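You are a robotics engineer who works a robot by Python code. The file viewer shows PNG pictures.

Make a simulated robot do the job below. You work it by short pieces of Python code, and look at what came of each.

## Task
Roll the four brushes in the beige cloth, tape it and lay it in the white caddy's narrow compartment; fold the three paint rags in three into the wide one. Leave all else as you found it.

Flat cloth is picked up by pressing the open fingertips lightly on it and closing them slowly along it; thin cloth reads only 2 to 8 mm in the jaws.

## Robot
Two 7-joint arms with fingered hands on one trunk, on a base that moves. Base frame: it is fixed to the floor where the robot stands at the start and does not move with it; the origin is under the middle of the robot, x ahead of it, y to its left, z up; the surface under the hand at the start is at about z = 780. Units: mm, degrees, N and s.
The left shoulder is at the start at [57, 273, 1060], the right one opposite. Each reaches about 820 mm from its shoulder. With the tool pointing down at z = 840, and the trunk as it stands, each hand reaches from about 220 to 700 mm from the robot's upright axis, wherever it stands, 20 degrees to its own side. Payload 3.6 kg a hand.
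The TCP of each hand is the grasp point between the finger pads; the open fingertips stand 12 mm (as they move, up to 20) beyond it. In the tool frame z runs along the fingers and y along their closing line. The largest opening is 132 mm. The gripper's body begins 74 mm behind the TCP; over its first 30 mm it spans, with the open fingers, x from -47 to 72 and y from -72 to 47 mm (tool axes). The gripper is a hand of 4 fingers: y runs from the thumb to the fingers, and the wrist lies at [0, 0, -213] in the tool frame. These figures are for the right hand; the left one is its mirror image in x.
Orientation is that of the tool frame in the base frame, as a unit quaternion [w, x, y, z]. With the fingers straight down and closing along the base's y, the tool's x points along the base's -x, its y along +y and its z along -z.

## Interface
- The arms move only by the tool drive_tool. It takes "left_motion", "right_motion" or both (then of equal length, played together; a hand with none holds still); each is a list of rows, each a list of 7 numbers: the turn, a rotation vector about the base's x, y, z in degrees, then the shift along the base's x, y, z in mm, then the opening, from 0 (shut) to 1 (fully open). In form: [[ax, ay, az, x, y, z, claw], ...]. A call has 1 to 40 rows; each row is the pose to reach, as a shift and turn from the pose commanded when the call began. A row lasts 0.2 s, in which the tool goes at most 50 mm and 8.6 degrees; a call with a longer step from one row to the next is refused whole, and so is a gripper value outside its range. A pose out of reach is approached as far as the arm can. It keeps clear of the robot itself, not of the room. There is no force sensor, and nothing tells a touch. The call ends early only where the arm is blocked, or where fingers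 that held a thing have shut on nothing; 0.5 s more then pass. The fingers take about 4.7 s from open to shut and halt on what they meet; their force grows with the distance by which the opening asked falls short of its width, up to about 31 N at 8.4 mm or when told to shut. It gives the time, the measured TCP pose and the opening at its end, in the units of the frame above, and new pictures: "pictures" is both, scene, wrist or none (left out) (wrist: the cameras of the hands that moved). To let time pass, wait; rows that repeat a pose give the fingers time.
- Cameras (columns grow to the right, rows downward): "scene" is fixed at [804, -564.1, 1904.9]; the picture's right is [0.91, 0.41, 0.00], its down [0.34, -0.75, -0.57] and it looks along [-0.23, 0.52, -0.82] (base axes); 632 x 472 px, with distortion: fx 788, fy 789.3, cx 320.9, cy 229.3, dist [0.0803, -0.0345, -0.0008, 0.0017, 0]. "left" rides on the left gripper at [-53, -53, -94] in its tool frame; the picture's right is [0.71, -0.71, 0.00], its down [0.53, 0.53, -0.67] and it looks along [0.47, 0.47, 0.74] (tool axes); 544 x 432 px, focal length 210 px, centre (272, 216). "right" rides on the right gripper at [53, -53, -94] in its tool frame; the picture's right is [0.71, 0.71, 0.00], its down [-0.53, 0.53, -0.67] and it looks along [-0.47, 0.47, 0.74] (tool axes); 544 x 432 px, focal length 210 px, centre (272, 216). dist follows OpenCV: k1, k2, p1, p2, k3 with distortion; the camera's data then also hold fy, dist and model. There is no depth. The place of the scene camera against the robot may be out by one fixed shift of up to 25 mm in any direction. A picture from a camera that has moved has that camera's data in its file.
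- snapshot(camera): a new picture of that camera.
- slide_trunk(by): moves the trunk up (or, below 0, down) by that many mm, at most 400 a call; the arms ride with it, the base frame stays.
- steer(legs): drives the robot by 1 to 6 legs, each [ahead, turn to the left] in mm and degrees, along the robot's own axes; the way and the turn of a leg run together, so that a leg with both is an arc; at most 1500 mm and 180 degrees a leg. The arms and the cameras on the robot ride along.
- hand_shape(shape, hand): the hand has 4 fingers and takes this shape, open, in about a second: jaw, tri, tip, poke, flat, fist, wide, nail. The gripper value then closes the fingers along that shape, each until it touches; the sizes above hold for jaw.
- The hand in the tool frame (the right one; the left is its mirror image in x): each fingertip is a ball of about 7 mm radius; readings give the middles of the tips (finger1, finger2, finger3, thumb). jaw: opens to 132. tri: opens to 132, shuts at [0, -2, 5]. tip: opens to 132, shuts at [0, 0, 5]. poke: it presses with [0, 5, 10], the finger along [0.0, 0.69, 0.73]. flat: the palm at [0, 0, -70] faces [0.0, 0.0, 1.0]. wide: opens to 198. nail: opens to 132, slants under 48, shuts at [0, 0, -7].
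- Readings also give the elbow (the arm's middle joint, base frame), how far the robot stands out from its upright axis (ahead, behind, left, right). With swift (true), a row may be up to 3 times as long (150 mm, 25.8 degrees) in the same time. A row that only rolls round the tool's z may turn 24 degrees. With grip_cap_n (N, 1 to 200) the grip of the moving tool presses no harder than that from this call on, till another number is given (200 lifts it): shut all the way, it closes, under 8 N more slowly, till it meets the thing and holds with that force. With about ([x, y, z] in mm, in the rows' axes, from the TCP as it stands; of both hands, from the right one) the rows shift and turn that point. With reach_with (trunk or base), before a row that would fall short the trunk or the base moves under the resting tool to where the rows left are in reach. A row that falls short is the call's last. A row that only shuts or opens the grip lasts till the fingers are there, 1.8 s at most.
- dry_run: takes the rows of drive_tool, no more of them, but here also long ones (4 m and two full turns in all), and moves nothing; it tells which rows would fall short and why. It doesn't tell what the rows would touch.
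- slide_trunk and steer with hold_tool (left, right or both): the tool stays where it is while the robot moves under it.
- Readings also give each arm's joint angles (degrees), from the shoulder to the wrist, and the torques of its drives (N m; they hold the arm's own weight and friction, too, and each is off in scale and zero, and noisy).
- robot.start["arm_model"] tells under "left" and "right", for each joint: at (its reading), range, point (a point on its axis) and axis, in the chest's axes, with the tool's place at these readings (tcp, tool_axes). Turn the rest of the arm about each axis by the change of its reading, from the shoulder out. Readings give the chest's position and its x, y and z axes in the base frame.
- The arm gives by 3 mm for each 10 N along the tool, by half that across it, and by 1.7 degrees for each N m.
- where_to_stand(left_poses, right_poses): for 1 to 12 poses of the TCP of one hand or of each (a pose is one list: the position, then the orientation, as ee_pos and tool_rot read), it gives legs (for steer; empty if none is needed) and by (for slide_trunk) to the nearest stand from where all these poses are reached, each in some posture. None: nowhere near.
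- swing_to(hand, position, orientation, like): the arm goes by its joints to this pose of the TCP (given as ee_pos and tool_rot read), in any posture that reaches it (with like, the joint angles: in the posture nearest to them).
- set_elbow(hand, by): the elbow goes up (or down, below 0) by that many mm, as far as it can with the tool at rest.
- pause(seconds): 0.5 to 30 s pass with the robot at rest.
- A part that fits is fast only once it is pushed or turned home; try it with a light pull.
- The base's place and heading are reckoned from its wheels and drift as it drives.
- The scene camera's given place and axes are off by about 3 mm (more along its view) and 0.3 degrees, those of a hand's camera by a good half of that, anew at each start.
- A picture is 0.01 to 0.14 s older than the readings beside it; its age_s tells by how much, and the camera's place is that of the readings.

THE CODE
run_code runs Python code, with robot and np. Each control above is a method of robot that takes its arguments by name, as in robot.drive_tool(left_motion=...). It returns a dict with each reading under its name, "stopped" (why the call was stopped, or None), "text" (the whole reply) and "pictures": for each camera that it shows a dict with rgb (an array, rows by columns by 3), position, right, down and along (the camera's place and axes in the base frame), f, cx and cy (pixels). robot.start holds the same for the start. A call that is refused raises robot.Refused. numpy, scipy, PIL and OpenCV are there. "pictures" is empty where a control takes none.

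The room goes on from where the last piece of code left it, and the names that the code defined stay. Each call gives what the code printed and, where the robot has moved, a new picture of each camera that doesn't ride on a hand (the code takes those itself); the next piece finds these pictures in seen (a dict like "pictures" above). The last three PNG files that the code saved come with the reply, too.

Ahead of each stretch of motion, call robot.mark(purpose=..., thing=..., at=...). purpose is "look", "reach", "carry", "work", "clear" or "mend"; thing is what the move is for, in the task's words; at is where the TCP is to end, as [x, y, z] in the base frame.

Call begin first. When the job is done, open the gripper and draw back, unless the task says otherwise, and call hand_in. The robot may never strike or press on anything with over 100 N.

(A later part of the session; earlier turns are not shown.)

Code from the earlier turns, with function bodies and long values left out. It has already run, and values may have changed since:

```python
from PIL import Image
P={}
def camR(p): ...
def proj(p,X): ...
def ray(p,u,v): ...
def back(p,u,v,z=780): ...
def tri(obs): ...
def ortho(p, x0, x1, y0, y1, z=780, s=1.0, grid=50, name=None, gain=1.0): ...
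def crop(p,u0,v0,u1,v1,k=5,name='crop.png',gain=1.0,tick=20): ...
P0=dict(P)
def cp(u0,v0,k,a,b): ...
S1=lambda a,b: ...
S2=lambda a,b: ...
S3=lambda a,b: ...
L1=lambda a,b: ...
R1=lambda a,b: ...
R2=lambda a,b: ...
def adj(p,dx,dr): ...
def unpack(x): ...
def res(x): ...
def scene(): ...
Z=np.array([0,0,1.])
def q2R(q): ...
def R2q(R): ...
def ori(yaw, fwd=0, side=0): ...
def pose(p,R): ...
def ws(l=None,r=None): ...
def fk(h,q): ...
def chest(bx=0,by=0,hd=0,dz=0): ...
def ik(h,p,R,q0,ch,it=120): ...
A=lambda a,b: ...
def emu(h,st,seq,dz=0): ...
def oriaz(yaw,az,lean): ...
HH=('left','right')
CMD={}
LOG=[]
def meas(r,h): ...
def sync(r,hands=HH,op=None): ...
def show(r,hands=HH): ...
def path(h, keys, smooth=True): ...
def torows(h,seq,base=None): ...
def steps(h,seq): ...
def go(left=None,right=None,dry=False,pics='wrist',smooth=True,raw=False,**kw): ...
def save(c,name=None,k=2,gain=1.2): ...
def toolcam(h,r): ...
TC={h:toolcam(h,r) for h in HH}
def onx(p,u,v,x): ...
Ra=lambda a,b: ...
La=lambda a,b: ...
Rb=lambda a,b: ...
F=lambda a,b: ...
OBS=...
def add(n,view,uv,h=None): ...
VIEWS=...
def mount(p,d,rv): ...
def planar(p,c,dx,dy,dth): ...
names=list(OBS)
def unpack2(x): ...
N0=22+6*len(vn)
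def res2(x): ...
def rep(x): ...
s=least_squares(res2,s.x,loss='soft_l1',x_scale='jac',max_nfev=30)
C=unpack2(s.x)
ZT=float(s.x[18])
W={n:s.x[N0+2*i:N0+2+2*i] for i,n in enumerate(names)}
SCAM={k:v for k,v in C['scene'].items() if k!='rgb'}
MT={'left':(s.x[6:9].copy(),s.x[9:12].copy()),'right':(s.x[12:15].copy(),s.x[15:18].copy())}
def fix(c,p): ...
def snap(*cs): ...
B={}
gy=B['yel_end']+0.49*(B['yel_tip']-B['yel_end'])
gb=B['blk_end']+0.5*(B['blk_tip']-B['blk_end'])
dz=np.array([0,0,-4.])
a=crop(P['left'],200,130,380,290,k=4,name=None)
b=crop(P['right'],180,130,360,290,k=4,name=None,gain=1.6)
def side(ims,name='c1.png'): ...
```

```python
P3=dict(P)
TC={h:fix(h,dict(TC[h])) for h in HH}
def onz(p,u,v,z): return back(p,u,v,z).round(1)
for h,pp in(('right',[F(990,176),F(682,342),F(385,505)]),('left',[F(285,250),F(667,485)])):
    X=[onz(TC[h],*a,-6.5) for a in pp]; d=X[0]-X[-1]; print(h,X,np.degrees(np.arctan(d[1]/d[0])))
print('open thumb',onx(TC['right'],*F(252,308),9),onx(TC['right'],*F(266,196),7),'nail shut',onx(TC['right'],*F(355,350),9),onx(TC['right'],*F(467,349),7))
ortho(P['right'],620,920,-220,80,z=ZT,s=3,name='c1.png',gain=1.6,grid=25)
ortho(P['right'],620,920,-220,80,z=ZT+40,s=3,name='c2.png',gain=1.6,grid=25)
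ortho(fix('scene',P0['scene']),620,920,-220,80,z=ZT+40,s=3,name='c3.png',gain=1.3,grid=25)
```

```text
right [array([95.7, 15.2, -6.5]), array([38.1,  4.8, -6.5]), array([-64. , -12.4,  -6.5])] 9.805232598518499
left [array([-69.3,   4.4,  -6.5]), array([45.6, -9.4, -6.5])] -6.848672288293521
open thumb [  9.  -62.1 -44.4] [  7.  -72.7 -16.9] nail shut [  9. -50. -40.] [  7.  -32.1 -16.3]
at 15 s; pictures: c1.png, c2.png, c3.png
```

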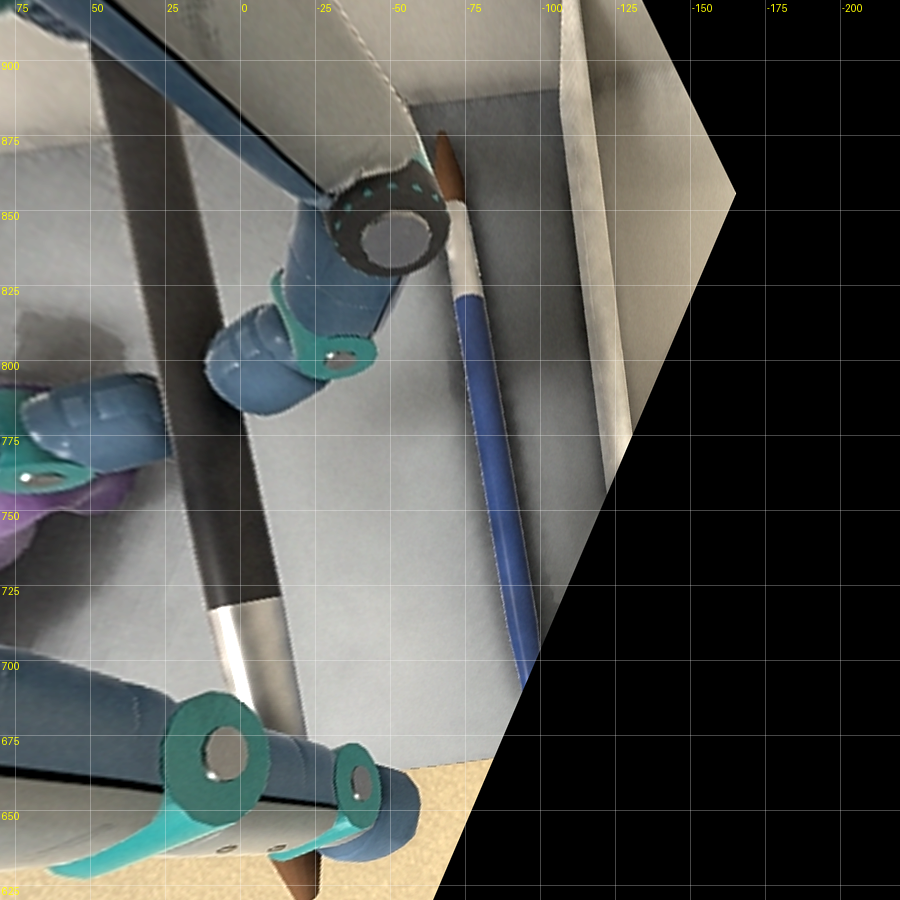

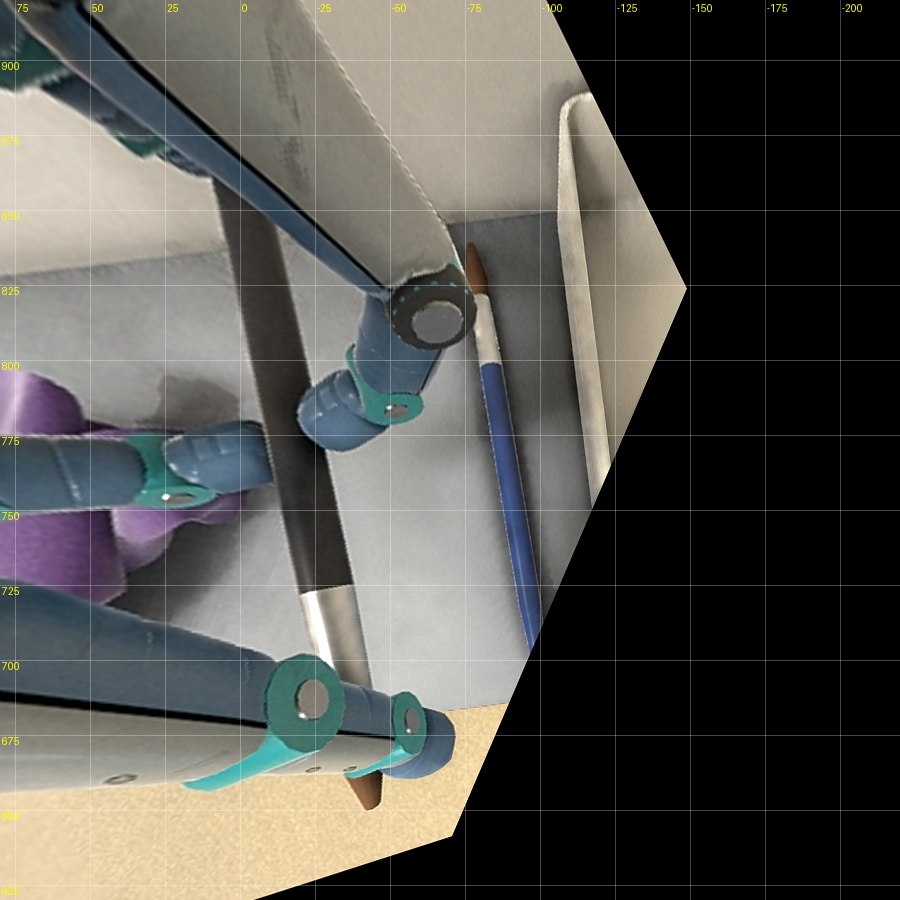

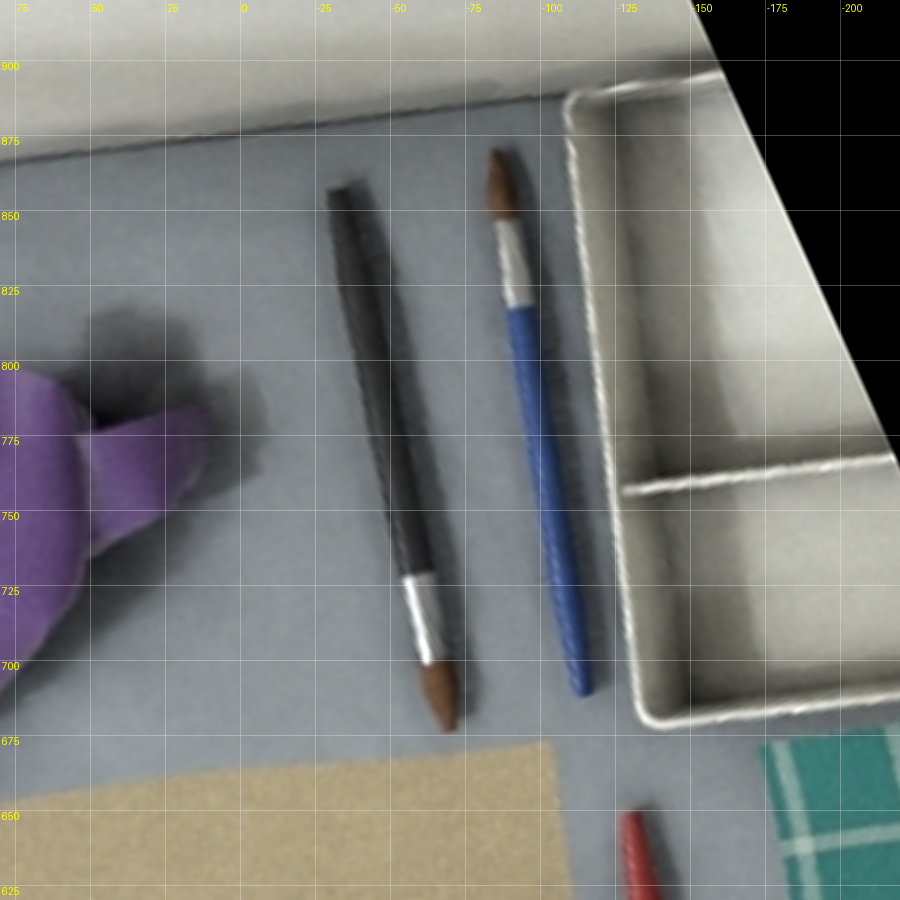

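```python
TB=np.radians(6.4); Uc=np.array([np.cos(TB),np.sin(TB),0]); Vc=np.array([-np.sin(TB),np.cos(TB),0]); N=np.array([414,11.3,0])
def cl(s,t,z): return N+Uc*s+Vc*t+Z*z
OFF=np.array([1.1,0.2,-1.5])  # commanded minus measured
Rk=[(5,[660,-15,865],ori(57),None),(5,cl(95,0,835)+OFF,ori(100),None),(2,cl(91,0,803)+OFF,ori(106.2),None),(3,cl(91,0,787)+OFF,None,None)]
Lk=[(4,[482,345,915],ori(160),None),(11,[478,310,940],ori(100),None)]
go(Lk,Rk,dry=True)
robot.mark(purpose='carry',thing='black brush',at=list(cl(91,0,787)))
r=go(Lk,Rk)
snap(); save('right'); ortho(P['right'],380,680,-140,180,z=ZT+8,s=3,name='c1.png',gain=1.4,grid=25)
```

```text
15 rows {'left': (np.float64(23.7), np.float64(5.5)), 'right': (np.float64(39.7), np.float64(8.6))}
every row is in reach
left fingertips at the last pose, as now bent (base frame): [[462.0, 396.0, 943.0], [468.0, 308.0, 948.0], [492.0, 224.0, 943.0], [487.0, 312.0, 948.0]]
right fingertips at the last pose, as now bent (base frame): [[528.0, -61.0, 788.0], [494.0, 18.0, 793.0], [480.0, 105.0, 789.0], [514.0, 24.0, 794.0]]
t 19.0 stopped None
left pos [476.8 309.9 941.2] d [-1.2 -0.1  1.2] rot err [-0.2 -0.  -0. ] w 6.6 q [ 126.   72. -108.  116.  -62.   74.   59.] tq [10.94, -1.03, 4.78, -2.28, 0.11, -0.08, 0.22]
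   tips [[-86.4, 0.2, -2.4], [-0.1, 8.9, -7.9], [87.7, 0.7, -2.0], [0.1, -10.1, -7.3]]
right pos [504.6  21.4 787.7] d [-0.9 -0.2  2.2] rot err [ 0.1  0.1 -0.2] w 7.0 q [ 94.  35. -84. 108.  90. -78. -94.] tq [17.04, 4.67, 4.06, -0.01, 0.02, -0.01, 0.1]
   tips [[85.6, 1.0, -0.9], [-0.1, 10.7, -6.6], [-87.6, 0.2, -1.8], [1.0, -10.1, -6.5]]
at 19 s; pictures: scene, right.png, c1.png
```

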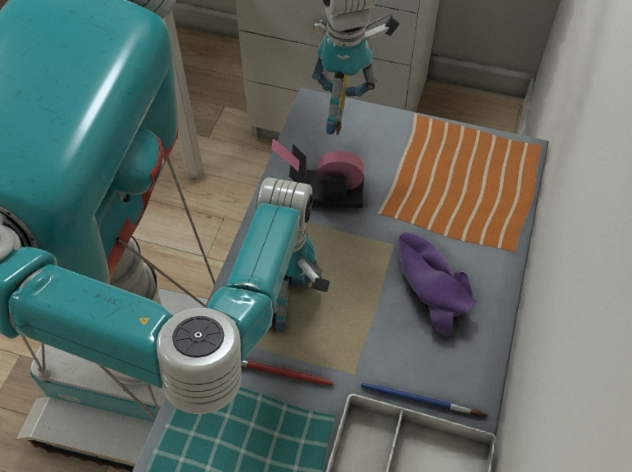

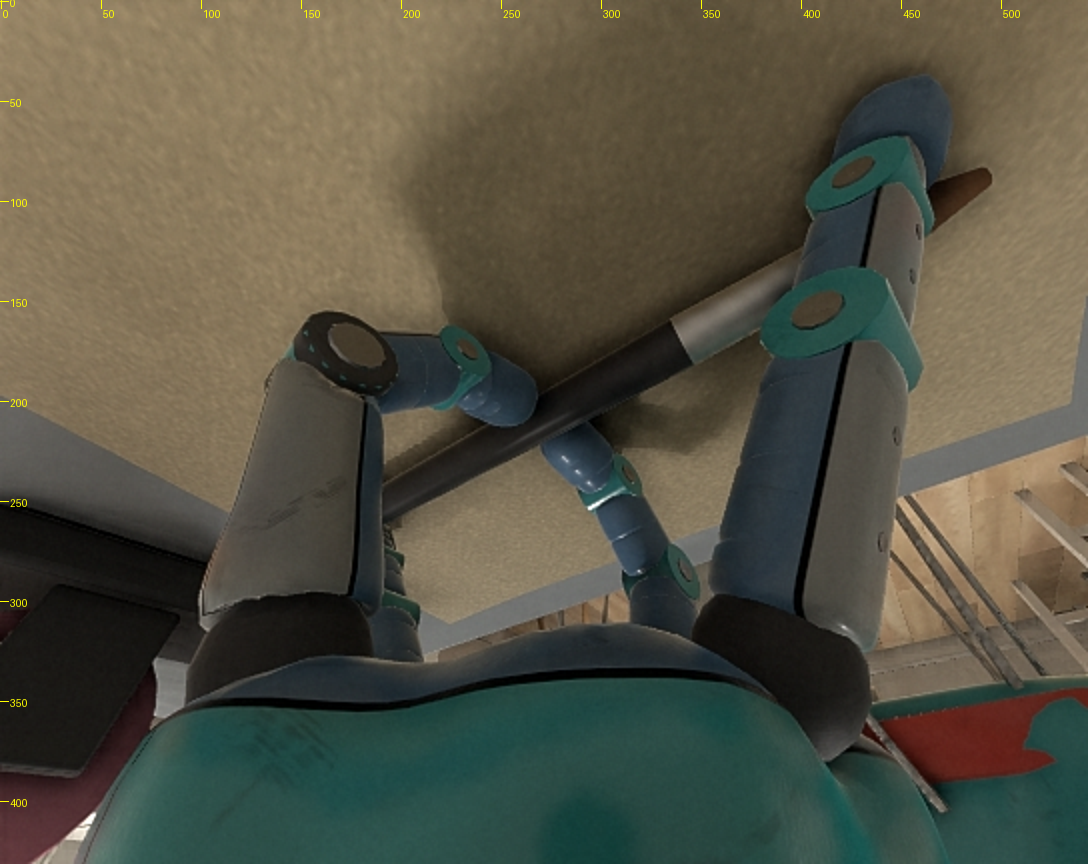

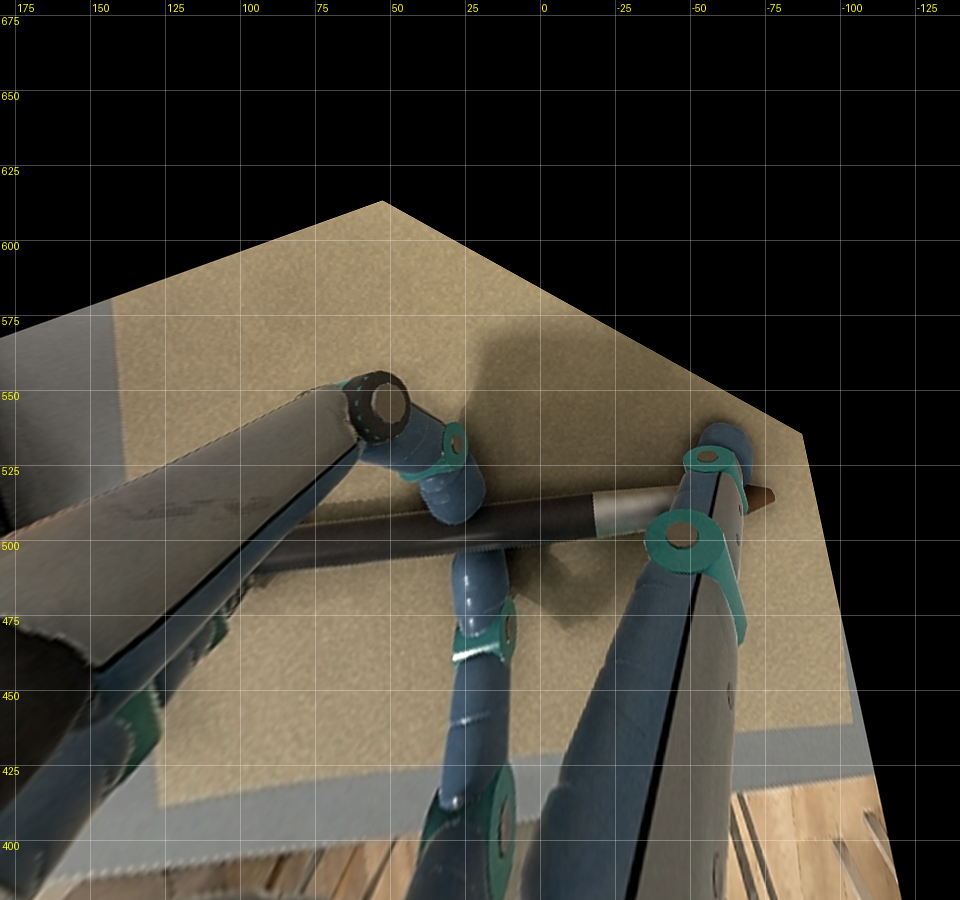

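```python
robot.mark(purpose='clear',thing='black brush',at=list(cl(91,0,830)))
r=go(None,[(1,CMD['right'][0]+[0,0,-2],None,None),(3,None,None,0.17),(1,None,None,None),(3,CMD['right'][0]+[0,0,35],None,None)],pics=None)
gr=np.r_[(W['red_tip']+W['red_end'])/2,0]
Rk=[(6,[535,-95,850],ori(58),0.18),(5,gr+Z*835+OFF,ori(20.2),None),(5,None,None,None)]
Lk=[(3,[478,290,940],ori(97),None),(5,[470,130,930],ori(91),None),(4,cl(52,10,860)+OFF,ori(89.5),None),(4,cl(52,2,800)+OFF,None,None)]
go(Lk,Rk,dry=True)
robot.mark(purpose='carry',thing='yellow brush',at=list(cl(52,2,800)))
r=go(Lk,Rk)
snap(); save('left'); ortho(P['right'],400,680,-220,80,z=ZT+5,s=3,name='c1.png',gain=1.4,grid=25); ortho(P['left'],380,600,-140,180,z=ZT+6,s=3,name='c2.png',gain=1.2,grid=25)
```

```text
t 21.6 stopped None
right pos [504.4  21.6 822.3] d [-1.1 -0.   1.8] rot err [ 0.1  0.1 -0.2] w 22.2 q [ 96.  36. -81. 108.  94. -81. -95.] tq [16.07, 4.57, 4.0, -0.22, 0.01, 0.0, -0.03]
   tips [[89.8, -0.2, -4.2], [0.3, 18.9, -6.4], [-93.1, -0.1, -6.3], [-0.3, -17.6, -6.5]]
16 rows {'left': (np.float64(38.8), np.float64(1.2)), 'right': (np.float64(27.3), np.float64(8.0))}
every row is in reach
left fingertips at the last pose, as now bent (base frame): [[466.0, 106.0, 802.0], [456.0, 19.0, 807.0], [465.0, -68.0, 802.0], [475.0, 19.0, 807.0]]
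right fingertips at the last pose, as now bent (base frame): [[466.0, -163.0, 839.0], [544.0, -115.0, 842.0], [637.0, -100.0, 841.0], [556.0, -149.0, 842.0]]
t 25.3 stopped None
left pos [465.   18.9 800.1] d [-1.6 -0.4  1.6] rot err [0.  0.3 0.3] w 6.6 q [ 121.   17. -106.   99.  -66.   55.   84.] tq [12.07, 5.09, 3.43, -2.09, 0.0, -0.05, 0.16]
   tips [[-86.4, 0.2, -2.4], [-0.1, 8.9, -7.9], [87.7, 0.7, -2.0], [0.1, -10.1, -7.3]]
right pos [ 549.9 -132.   835.5] d [-1.3 -0.   2. ] rot err [-0.   0.1  0.2] w 23.0 q [ 94.  64. -84. 120.  96. -78. -27.] tq [14.21, 4.26, 3.3, 0.22, 0.06, 0.03, 0.04]
   tips [[92.9, 0.0, -6.7], [0.0, 19.0, -6.8], [-93.1, -0.1, -6.3], [-0.3, -17.6, -6.5]]
at 25 s; pictures: scene, left.png, c1.png, c2.png
```

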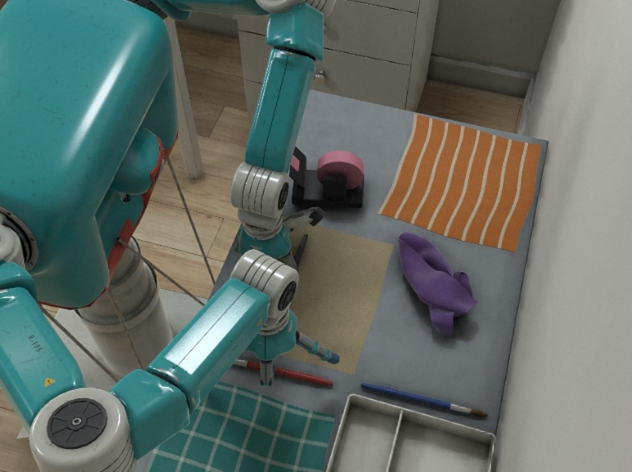

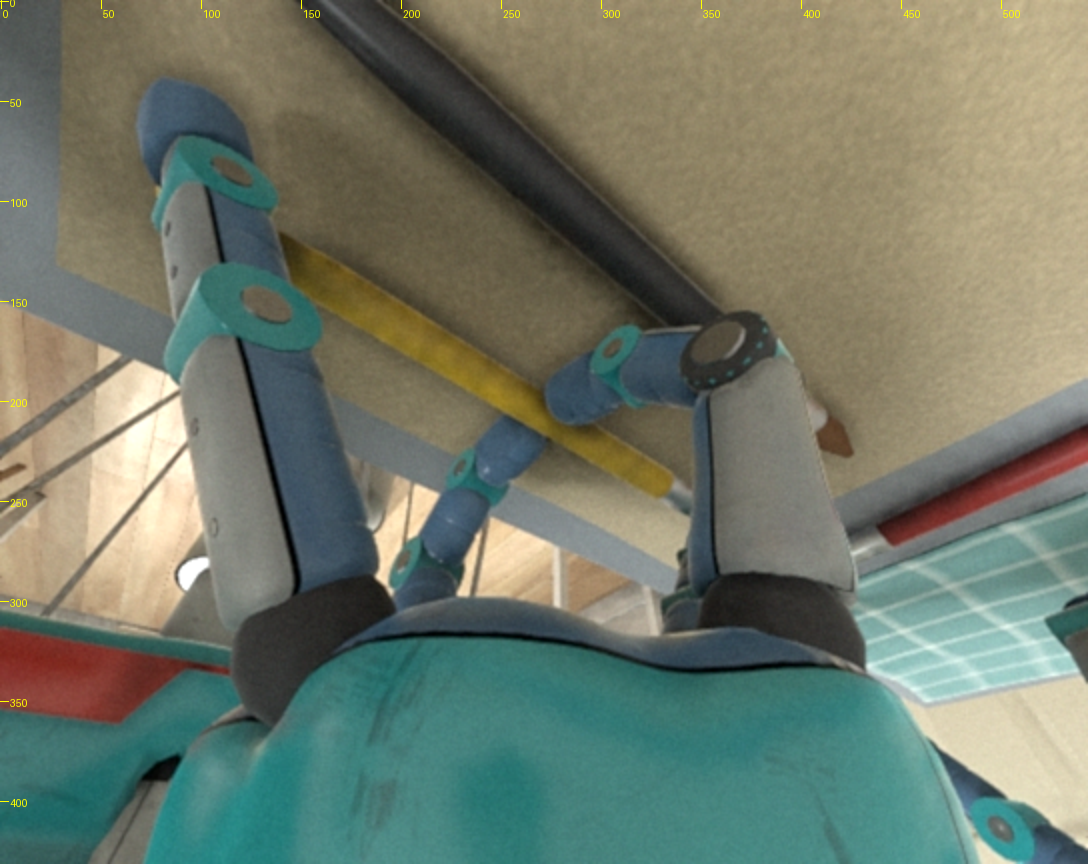

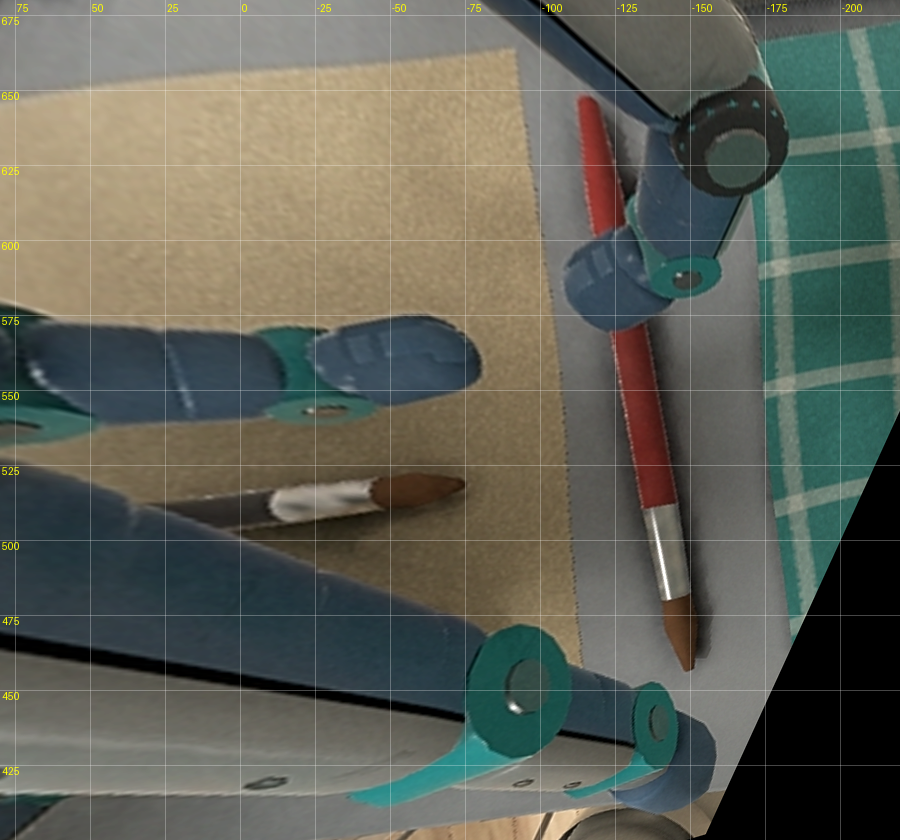

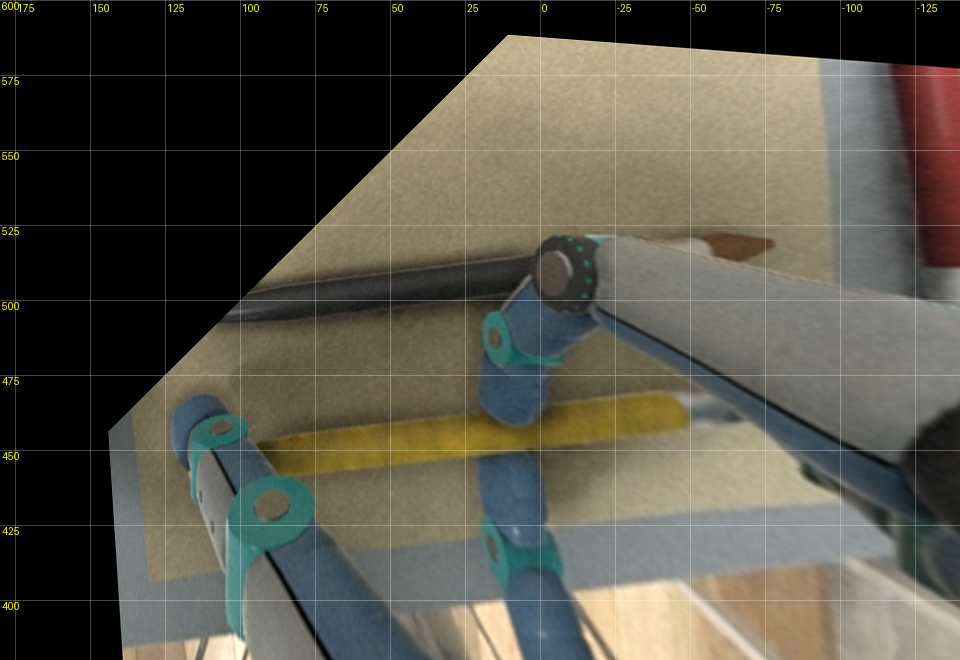

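```python
robot.mark(purpose='carry',thing='yellow brush',at=list(cl(55,2,790)))
Lk=[(3,cl(55,2,790)+OFF+[0.5,0,0],None,None),(2,None,None,None),(2,None,None,0.13)]
Rk=[(3,[551.5,-132.5,797]+OFF,None,None),(3,[551.5,-132.5,781.5]+OFF,None,None),(1,None,None,None)]
r=go(Lk,Rk,pics=None)
robot.mark(purpose='reach',thing='red brush',at=[551,-132,782])
r=go(None,[(1,None,None,0.0)],pics=None)
robot.mark(purpose='carry',thing='red brush',at=[545,-120,845])
Lk=[(3,CMD['left'][0]+[0,0,40],None,None),(3,[462,60,925],None,None),(5,[455,255,945],ori(110),None)]
Rk=[(3,CMD['right'][0]+[0,0,24],None,None),(3,[545,-125,840],ori(35),None),(5,[520,-80,845],ori(75),None)]
r=go(Lk,Rk)
snap(); save('right'); ortho(P['right'],400,680,-140,180,z=ZT+5,s=3,name='c1.png',gain=1.4,grid=25)
```

```text
t 27.2 stopped None
left pos [468.9  19.6 790.3] d [-1.1 -0.   1.8] rot err [0.  0.3 0.2] w 16.0 q [ 120.   16. -106.   98.  -67.   54.   84.] tq [12.74, 6.27, 3.75, -1.46, 0.07, -0.01, 0.13]
   tips [[-88.6, -0.1, -3.6], [0.4, 14.6, -5.9], [89.5, 0.1, -3.4], [0.0, -14.6, -7.0]]
right pos [ 551.2 -132.4  781.5] d [-1.4 -0.1  1.5] rot err [0.  0.  0.2] w 23.0 q [ 89.  62. -88. 118.  89. -73. -26.] tq [14.17, 4.89, 3.41, -0.34, 0.01, -0.06, 0.0]
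   tips [[92.1, 0.6, -7.5], [-0.2, 18.4, -7.2], [-94.9, -0.3, -6.5], [-0.3, -17.6, -6.5]]
t 28.7 stopped None
right pos [ 551.3 -132.4  782.2] d [-1.3 -0.1  2.2] rot err [0.  0.  0.2] w 7.8 q [ 89.  62. -88. 118.  89. -73. -26.] tq [14.05, 5.26, 3.02, 0.38, 0.03, 0.02, 0.05]
   tips [[91.5, -0.1, -4.4], [0.3, 9.9, -7.2], [-90.5, 0.2, -5.1], [0.3, -10.2, -6.6]]
Traceback (most recent call last):
  File "code22", line 11, in <module>
    r=go(Lk,Rk)
  File "code10", line 41, in go
    r=robot.drive_tool(**{h+'_motion':torows(h,S[h]) for h in S},**kw)
Refused: row 11 steps farther than a row can; nothing moved
at 29 s; pictures: scene
```

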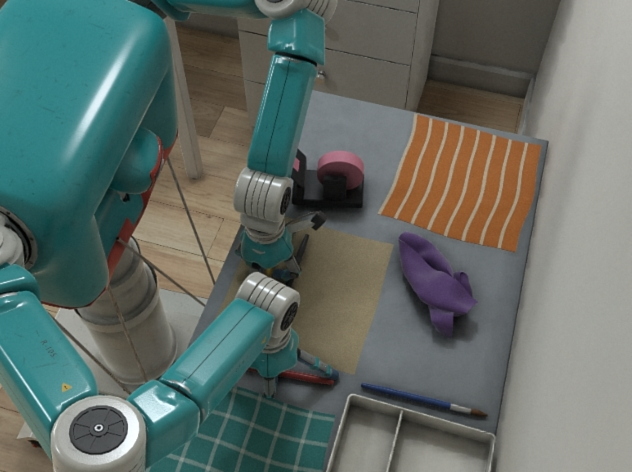

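```python
_path=path
def fit(keysets,smooth=True):
    # stretch row counts till every step is legal
    for f in np.arange(1,4,0.1):
        S={h:_path(h,[(int(np.ceil(k[0]*f-1e-9)),)+tuple(k[1:]) for k in ks],smooth) for h,ks in keysets.items()}
        if all(steps(h,S[h])[0]<49 and steps(h,S[h])[1]<8.55 for h in S): return S
def go(left=None,right=None,dry=False,pics='wrist',smooth=True,raw=False,**kw):
    K={h:k for h,k in(('left',left),('right',right)) if k}
    S=K if raw else fit(K,smooth)
    n=max(len(s) for s in S.values())
    for h in S: S[h]=list(S[h])+[S[h][-1]]*(n-len(S[h]))
    if dry:
        print(n,'rows',{h:steps(h,S[h]) for h in S}); t=robot.dry_run(**{h+'_motion':torows(h,S[h]) for h in S})['text']; print(t); return t
    assert n<=40,n
    if pics: kw['pictures']=pics
    r=robot.drive_tool(**{h+'_motion':torows(h,S[h]) for h in S},**kw)
    for h in S: CMD[h]=list(S[h][-1])
    show(r,tuple(S)); LOG.append(r)
    if r['stopped']: print(r['text'][:400])
    return r
Lk=[(3,CMD['left'][0]+[0,0,40],None,None),(4,[470,75,925],ori(100),None),(4,[480,215,945],ori(130),None)]
Rk=[(3,CMD['right'][0]+[0,0,24],None,None),(3,[545,-125,835],ori(40),None),(5,[520,-70,845],ori(78),None),(4,cl(80,0,822)+OFF,ori(106),None)]
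robot.mark(purpose='carry',thing='red brush',at=list(cl(80,0,822)))
r=go(Lk,Rk)
snap(); save('right'); ortho(P['right'],400,600,-140,180,z=ZT+5,s=3,name='c1.png',gain=1.4,grid=25)
```

```text
t 32.4 stopped None
left pos [478.7 214.6 946.8] d [-1.3 -0.4  1.8] rot err [-0.1  0.2 -0.1] w 16.4 q [ 133.   56. -111.  114.  -55.   67.   98.] tq [10.66, 1.55, 4.07, -2.65, 0.1, 0.01, 0.14]
   tips [[-96.4, 0.4, -9.7], [0.4, 14.6, -5.9], [96.2, 0.3, -9.2], [0.0, -14.6, -7.0]]
right pos [493.4  20.7 822.3] d [-1.2  0.3  1.8] rot err [-0.   0.2 -0.2] w 7.8 q [ 97.  36. -82. 110.  94. -80. -92.] tq [15.13, 4.84, 3.63, 0.36, -0.04, 0.14, 0.07]
   tips [[78.9, 0.2, 1.7], [0.3, 9.9, -7.2], [-80.1, -0.5, 1.8], [0.3, -10.2, -6.6]]
at 32 s; pictures: scene, right.png, c1.png
```

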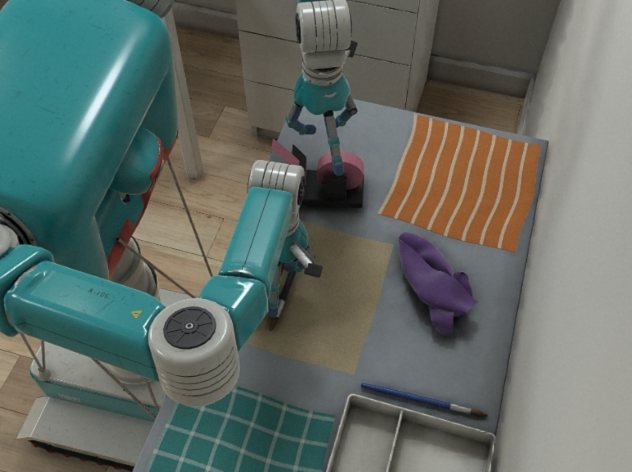

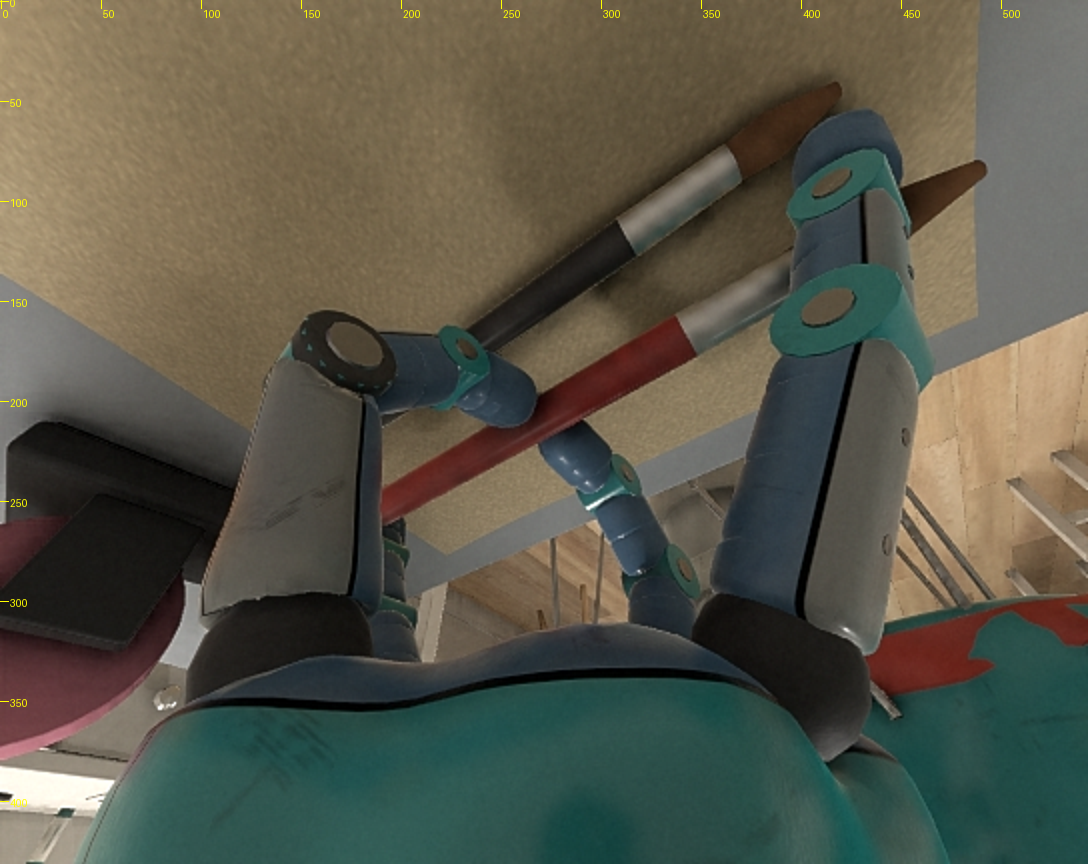

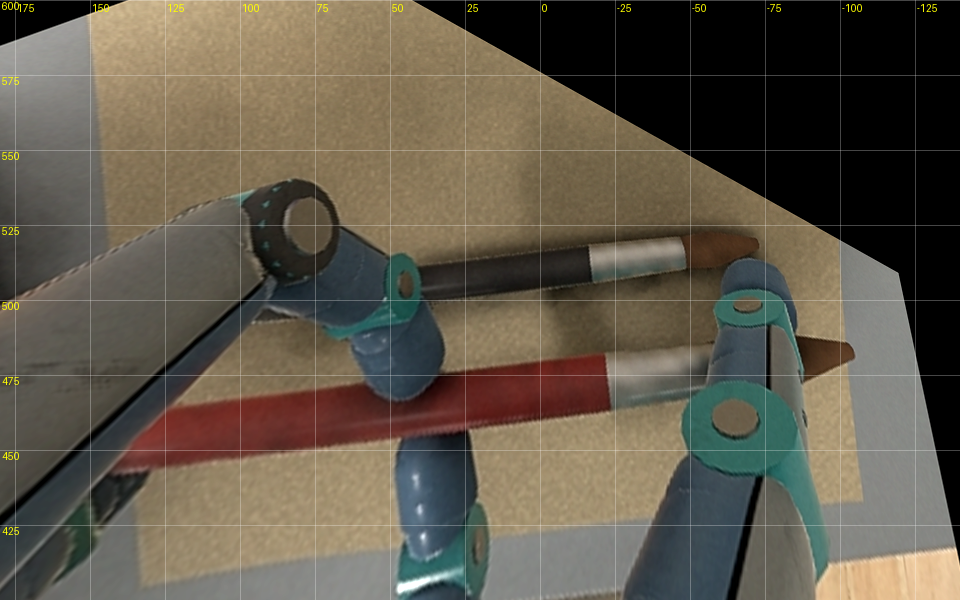

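```python
robot.mark(purpose='carry',thing='red brush',at=list(cl(79,0,802)))
r=go(None,[(3,cl(79,0,802)+OFF,None,None),(2,None,None,None),(2,None,None,0.14)],pics=None)
robot.mark(purpose='reach',thing='blue brush',at=[640,-40,890])
r=go(None,[(2,CMD['right'][0]+[5,0,35],None,0.2),(7,[640,-40,890],ori(50),0.5)])
snap(); save('right'); ortho(P['scene'],380,700,-140,180,z=ZT+5,s=3,name='c1.png',gain=1.4,grid=25); ortho(P['left'],380,700,-140,180,z=ZT+5,s=3,name='c2.png',gain=1.2,grid=25)
```

```text
t 34.2 stopped None
right pos [492.7  20.5 802.5] d [-0.9  0.2  2. ] rot err [-0.   0.2 -0.3] w 17.2 q [ 96.  35. -84. 110.  92. -79. -92.] tq [16.19, 4.72, 3.86, 0.15, -0.05, 0.06, 0.03]
   tips [[78.9, 0.2, 1.7], [-0.3, 14.9, -6.9], [-80.1, 0.1, 2.2], [-0.1, -15.2, -7.5]]
t 36.5 stopped None
right pos [638.6 -40.3 891.7] d [-1.4 -0.3  1.7] rot err [ 0.3 -0.  -0.2] w 64.0 q [101.  46. -81.  87. 103. -86. -68.] tq [18.24, 5.81, 3.73, -0.54, -0.11, 0.1, 0.1]
   tips [[89.5, 0.0, -4.3], [-0.4, 39.8, 2.1], [-89.7, -0.5, -3.9], [-0.6, -38.7, 2.2]]
at 36 s; pictures: scene, right.png, c1.png, c2.png
```

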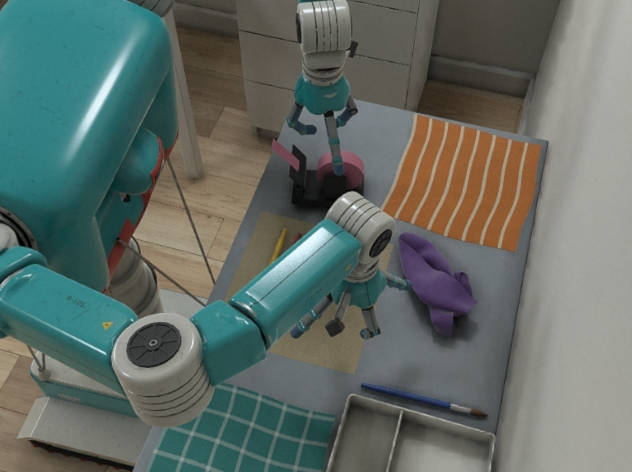

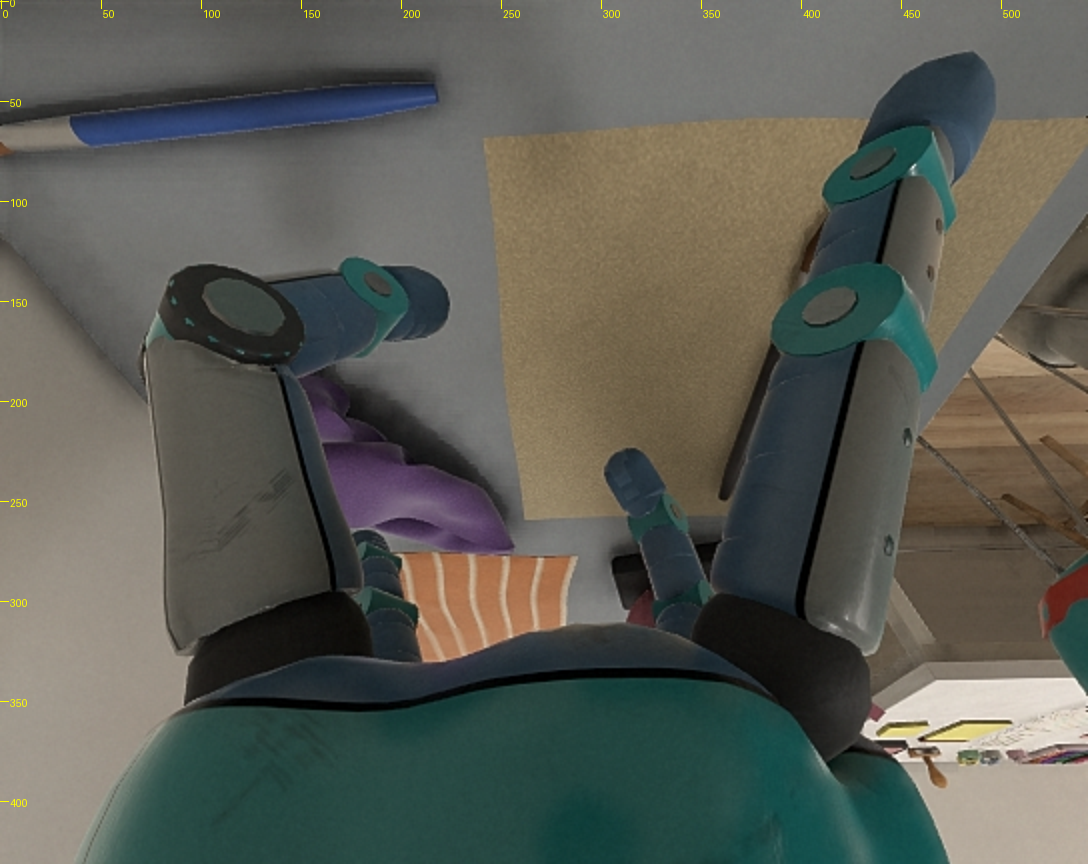

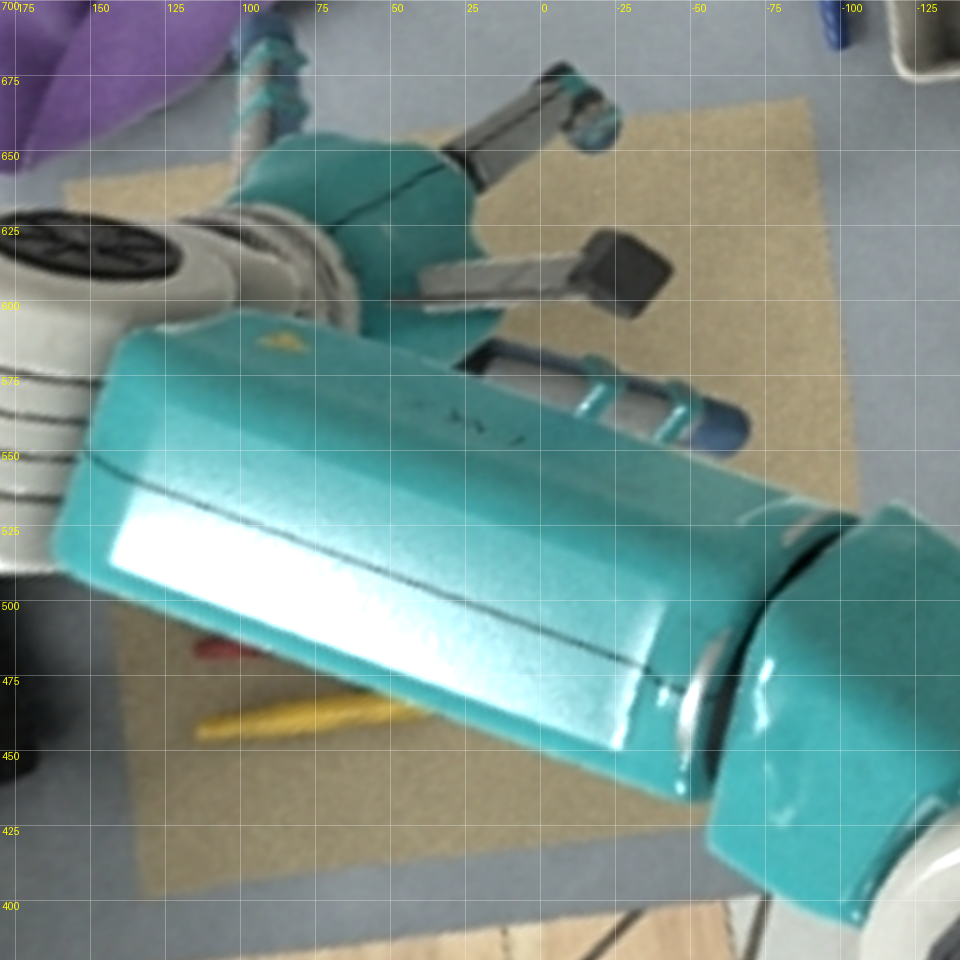

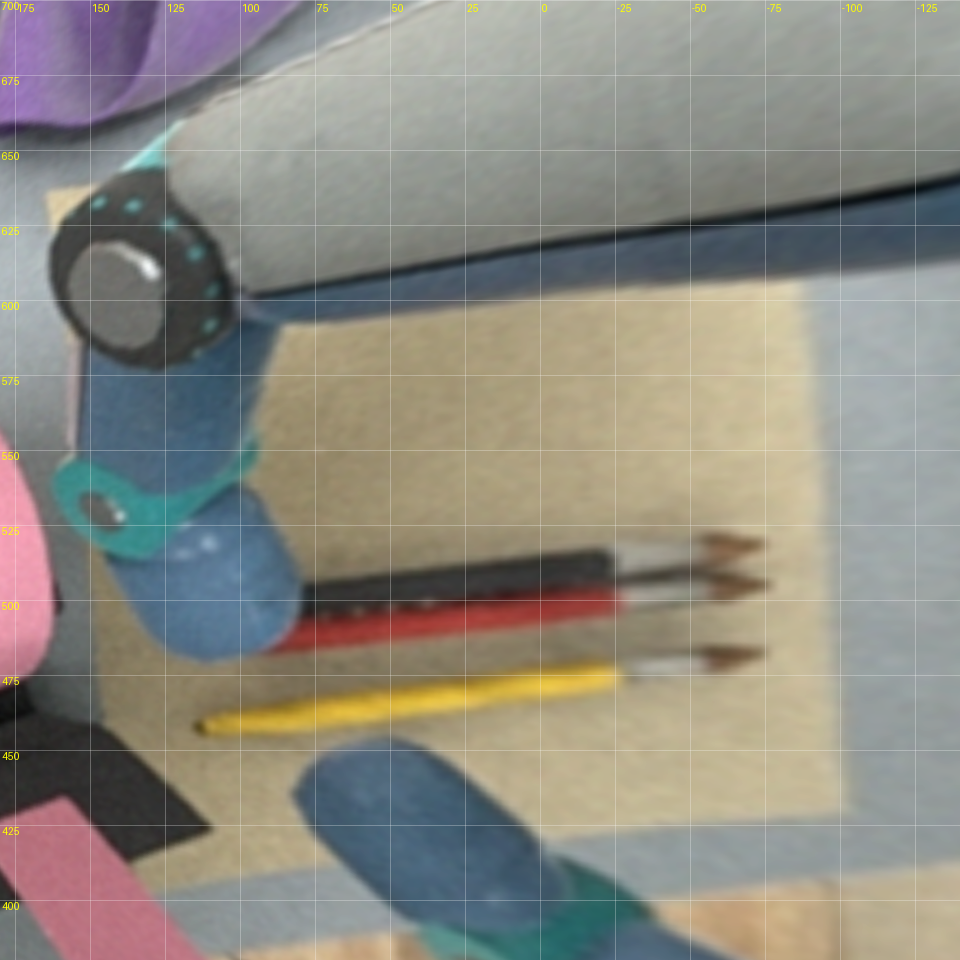

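```python
robot.mark(purpose='reach',thing='blue brush',at=[762,-66,830])
r=robot.hand_shape(shape='tip',hand='right'); CMD['right'][2]=1.0
r=robot.hand_shape(shape='tip',hand='left'); CMD['left'][2]=1.0; show(r)
ub=np.r_[W['blue_tip']-W['blue_end'],0]; ub/=np.linalg.norm(ub); vb=np.cross(Z,ub)
gbl=np.r_[W['blue_end'],0]+ub*84+vb*21
print(gbl)
r=go([(14,[470,200,945],ori(186.4),0.45)],[(10,gbl+[-8,0,860]+OFF,ori(12),0.58),(4,gbl+Z*835+OFF,ori(9.5),0.45)])
snap(); save('right'); ortho(P['right'],660,900,-180,60,z=ZT+4,s=3,name='c1.png',gain=1.6,grid=25)
```

```text
t 38.3 stopped None
left pos [478.8 214.5 946.7] d [-1.2 -0.5  1.7] rot err [-0.1  0.2 -0.1] w 126.8 q [ 133.   56. -111.  114.  -55.   67.   98.] tq [11.09, 1.25, 3.9, -3.14, 0.11, -0.01, 0.15]
   tips [[-96.4, 0.4, -9.7], [-0.1, 72.5, 5.4], [96.2, 0.3, -9.2], [0.0, -71.5, 5.1]]
right pos [638.3 -40.  891.7] d [-1.7 -0.   1.7] rot err [ 0.3 -0.1  0.1] w 131.0 q [101.  46. -81.  88. 103. -86. -68.] tq [17.81, 5.25, 3.92, -0.65, 0.0, 0.05, 0.08]
   tips [[94.8, 0.4, -8.8], [0.3, 71.9, 5.3], [-94.6, -0.1, -7.8], [0.0, -72.5, 5.4]]
[762.92881392 -65.60725077   0.        ]
t 41.5 stopped None
left pos [469.1 199.6 947.1] d [-0.9 -0.4  2.1] rot err [-0.2  0.1  0. ] w 59.7 q [ 143.   51. -121.  115.  -47.   60.  151.] tq [10.09, 1.47, 3.49, -2.94, 0.11, 0.09, 0.06]
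   tips [[-94.8, -0.1, -8.7], [0.5, 36.8, 4.8], [94.1, 0.5, -7.9], [0.0, -36.2, 5.6]]
right pos [762.9 -65.2 834.9] d [-1.1  0.2  1.4] rot err [-0.1  0.1  0. ] w 57.7 q [ 96.  31. -85.  45. 101. -85. -57.] tq [20.33, 6.11, 2.81, -0.13, -0.01, 0.02, 0.08]
   tips [[94.6, -0.1, -7.6], [0.1, 34.8, 5.0], [-92.9, -0.4, -7.5], [0.4, -35.6, 5.5]]
at 41 s; pictures: scene, right.png, c1.png
```

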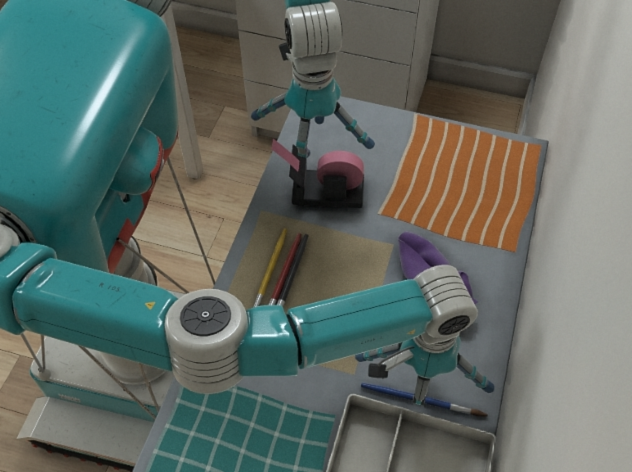

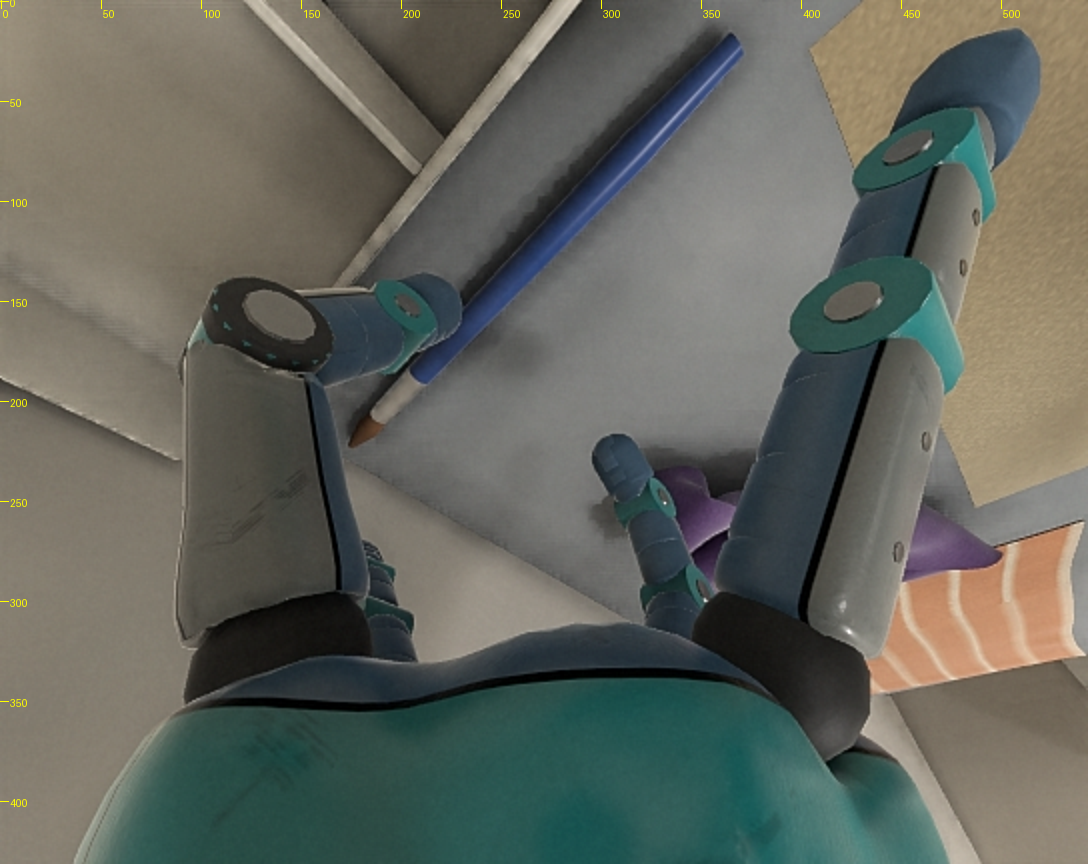

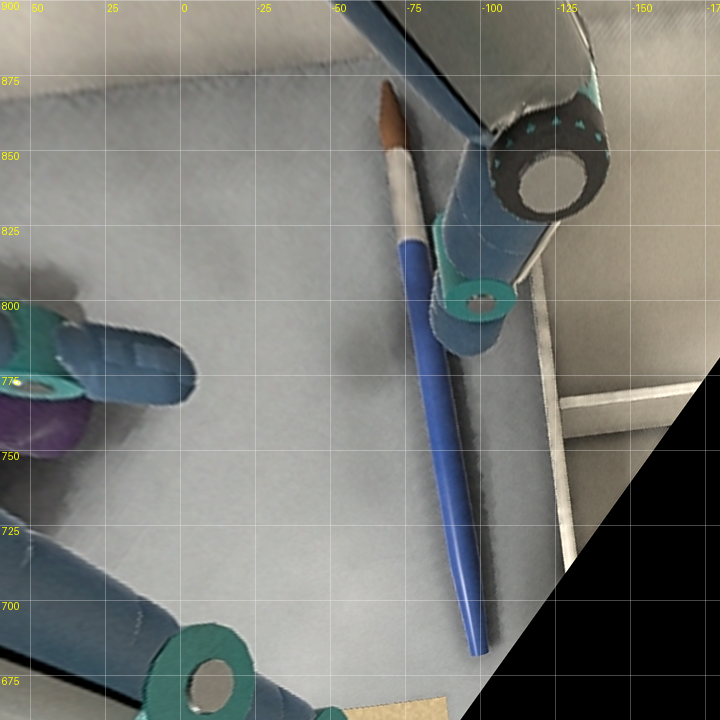

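```python
robot.mark(purpose='reach',thing='blue brush',at=[763,-66,793])
p=CMD['right'][0].copy(); p[2]=793.3-1.5
r=go(None,[(4,p,None,None),(9,None,None,0.1),(1,None,None,0.0)])
snap(); save('right')
```

```text
t 47.4 stopped None
right pos [762.9 -65.8 794.3] d [-1.1 -0.4  2.5] rot err [-0.1  0.1  0.1] w 13.3 q [ 92.  29. -85.  44.  99. -82. -57.] tq [19.64, 5.77, 2.33, -0.82, -0.02, -0.02, 0.02]
   tips [[84.8, -0.4, -1.0], [-0.1, 7.7, 2.7], [-84.3, 0.1, -0.1], [-0.1, -11.6, 4.0]]
at 47 s; pictures: scene, right.png
```

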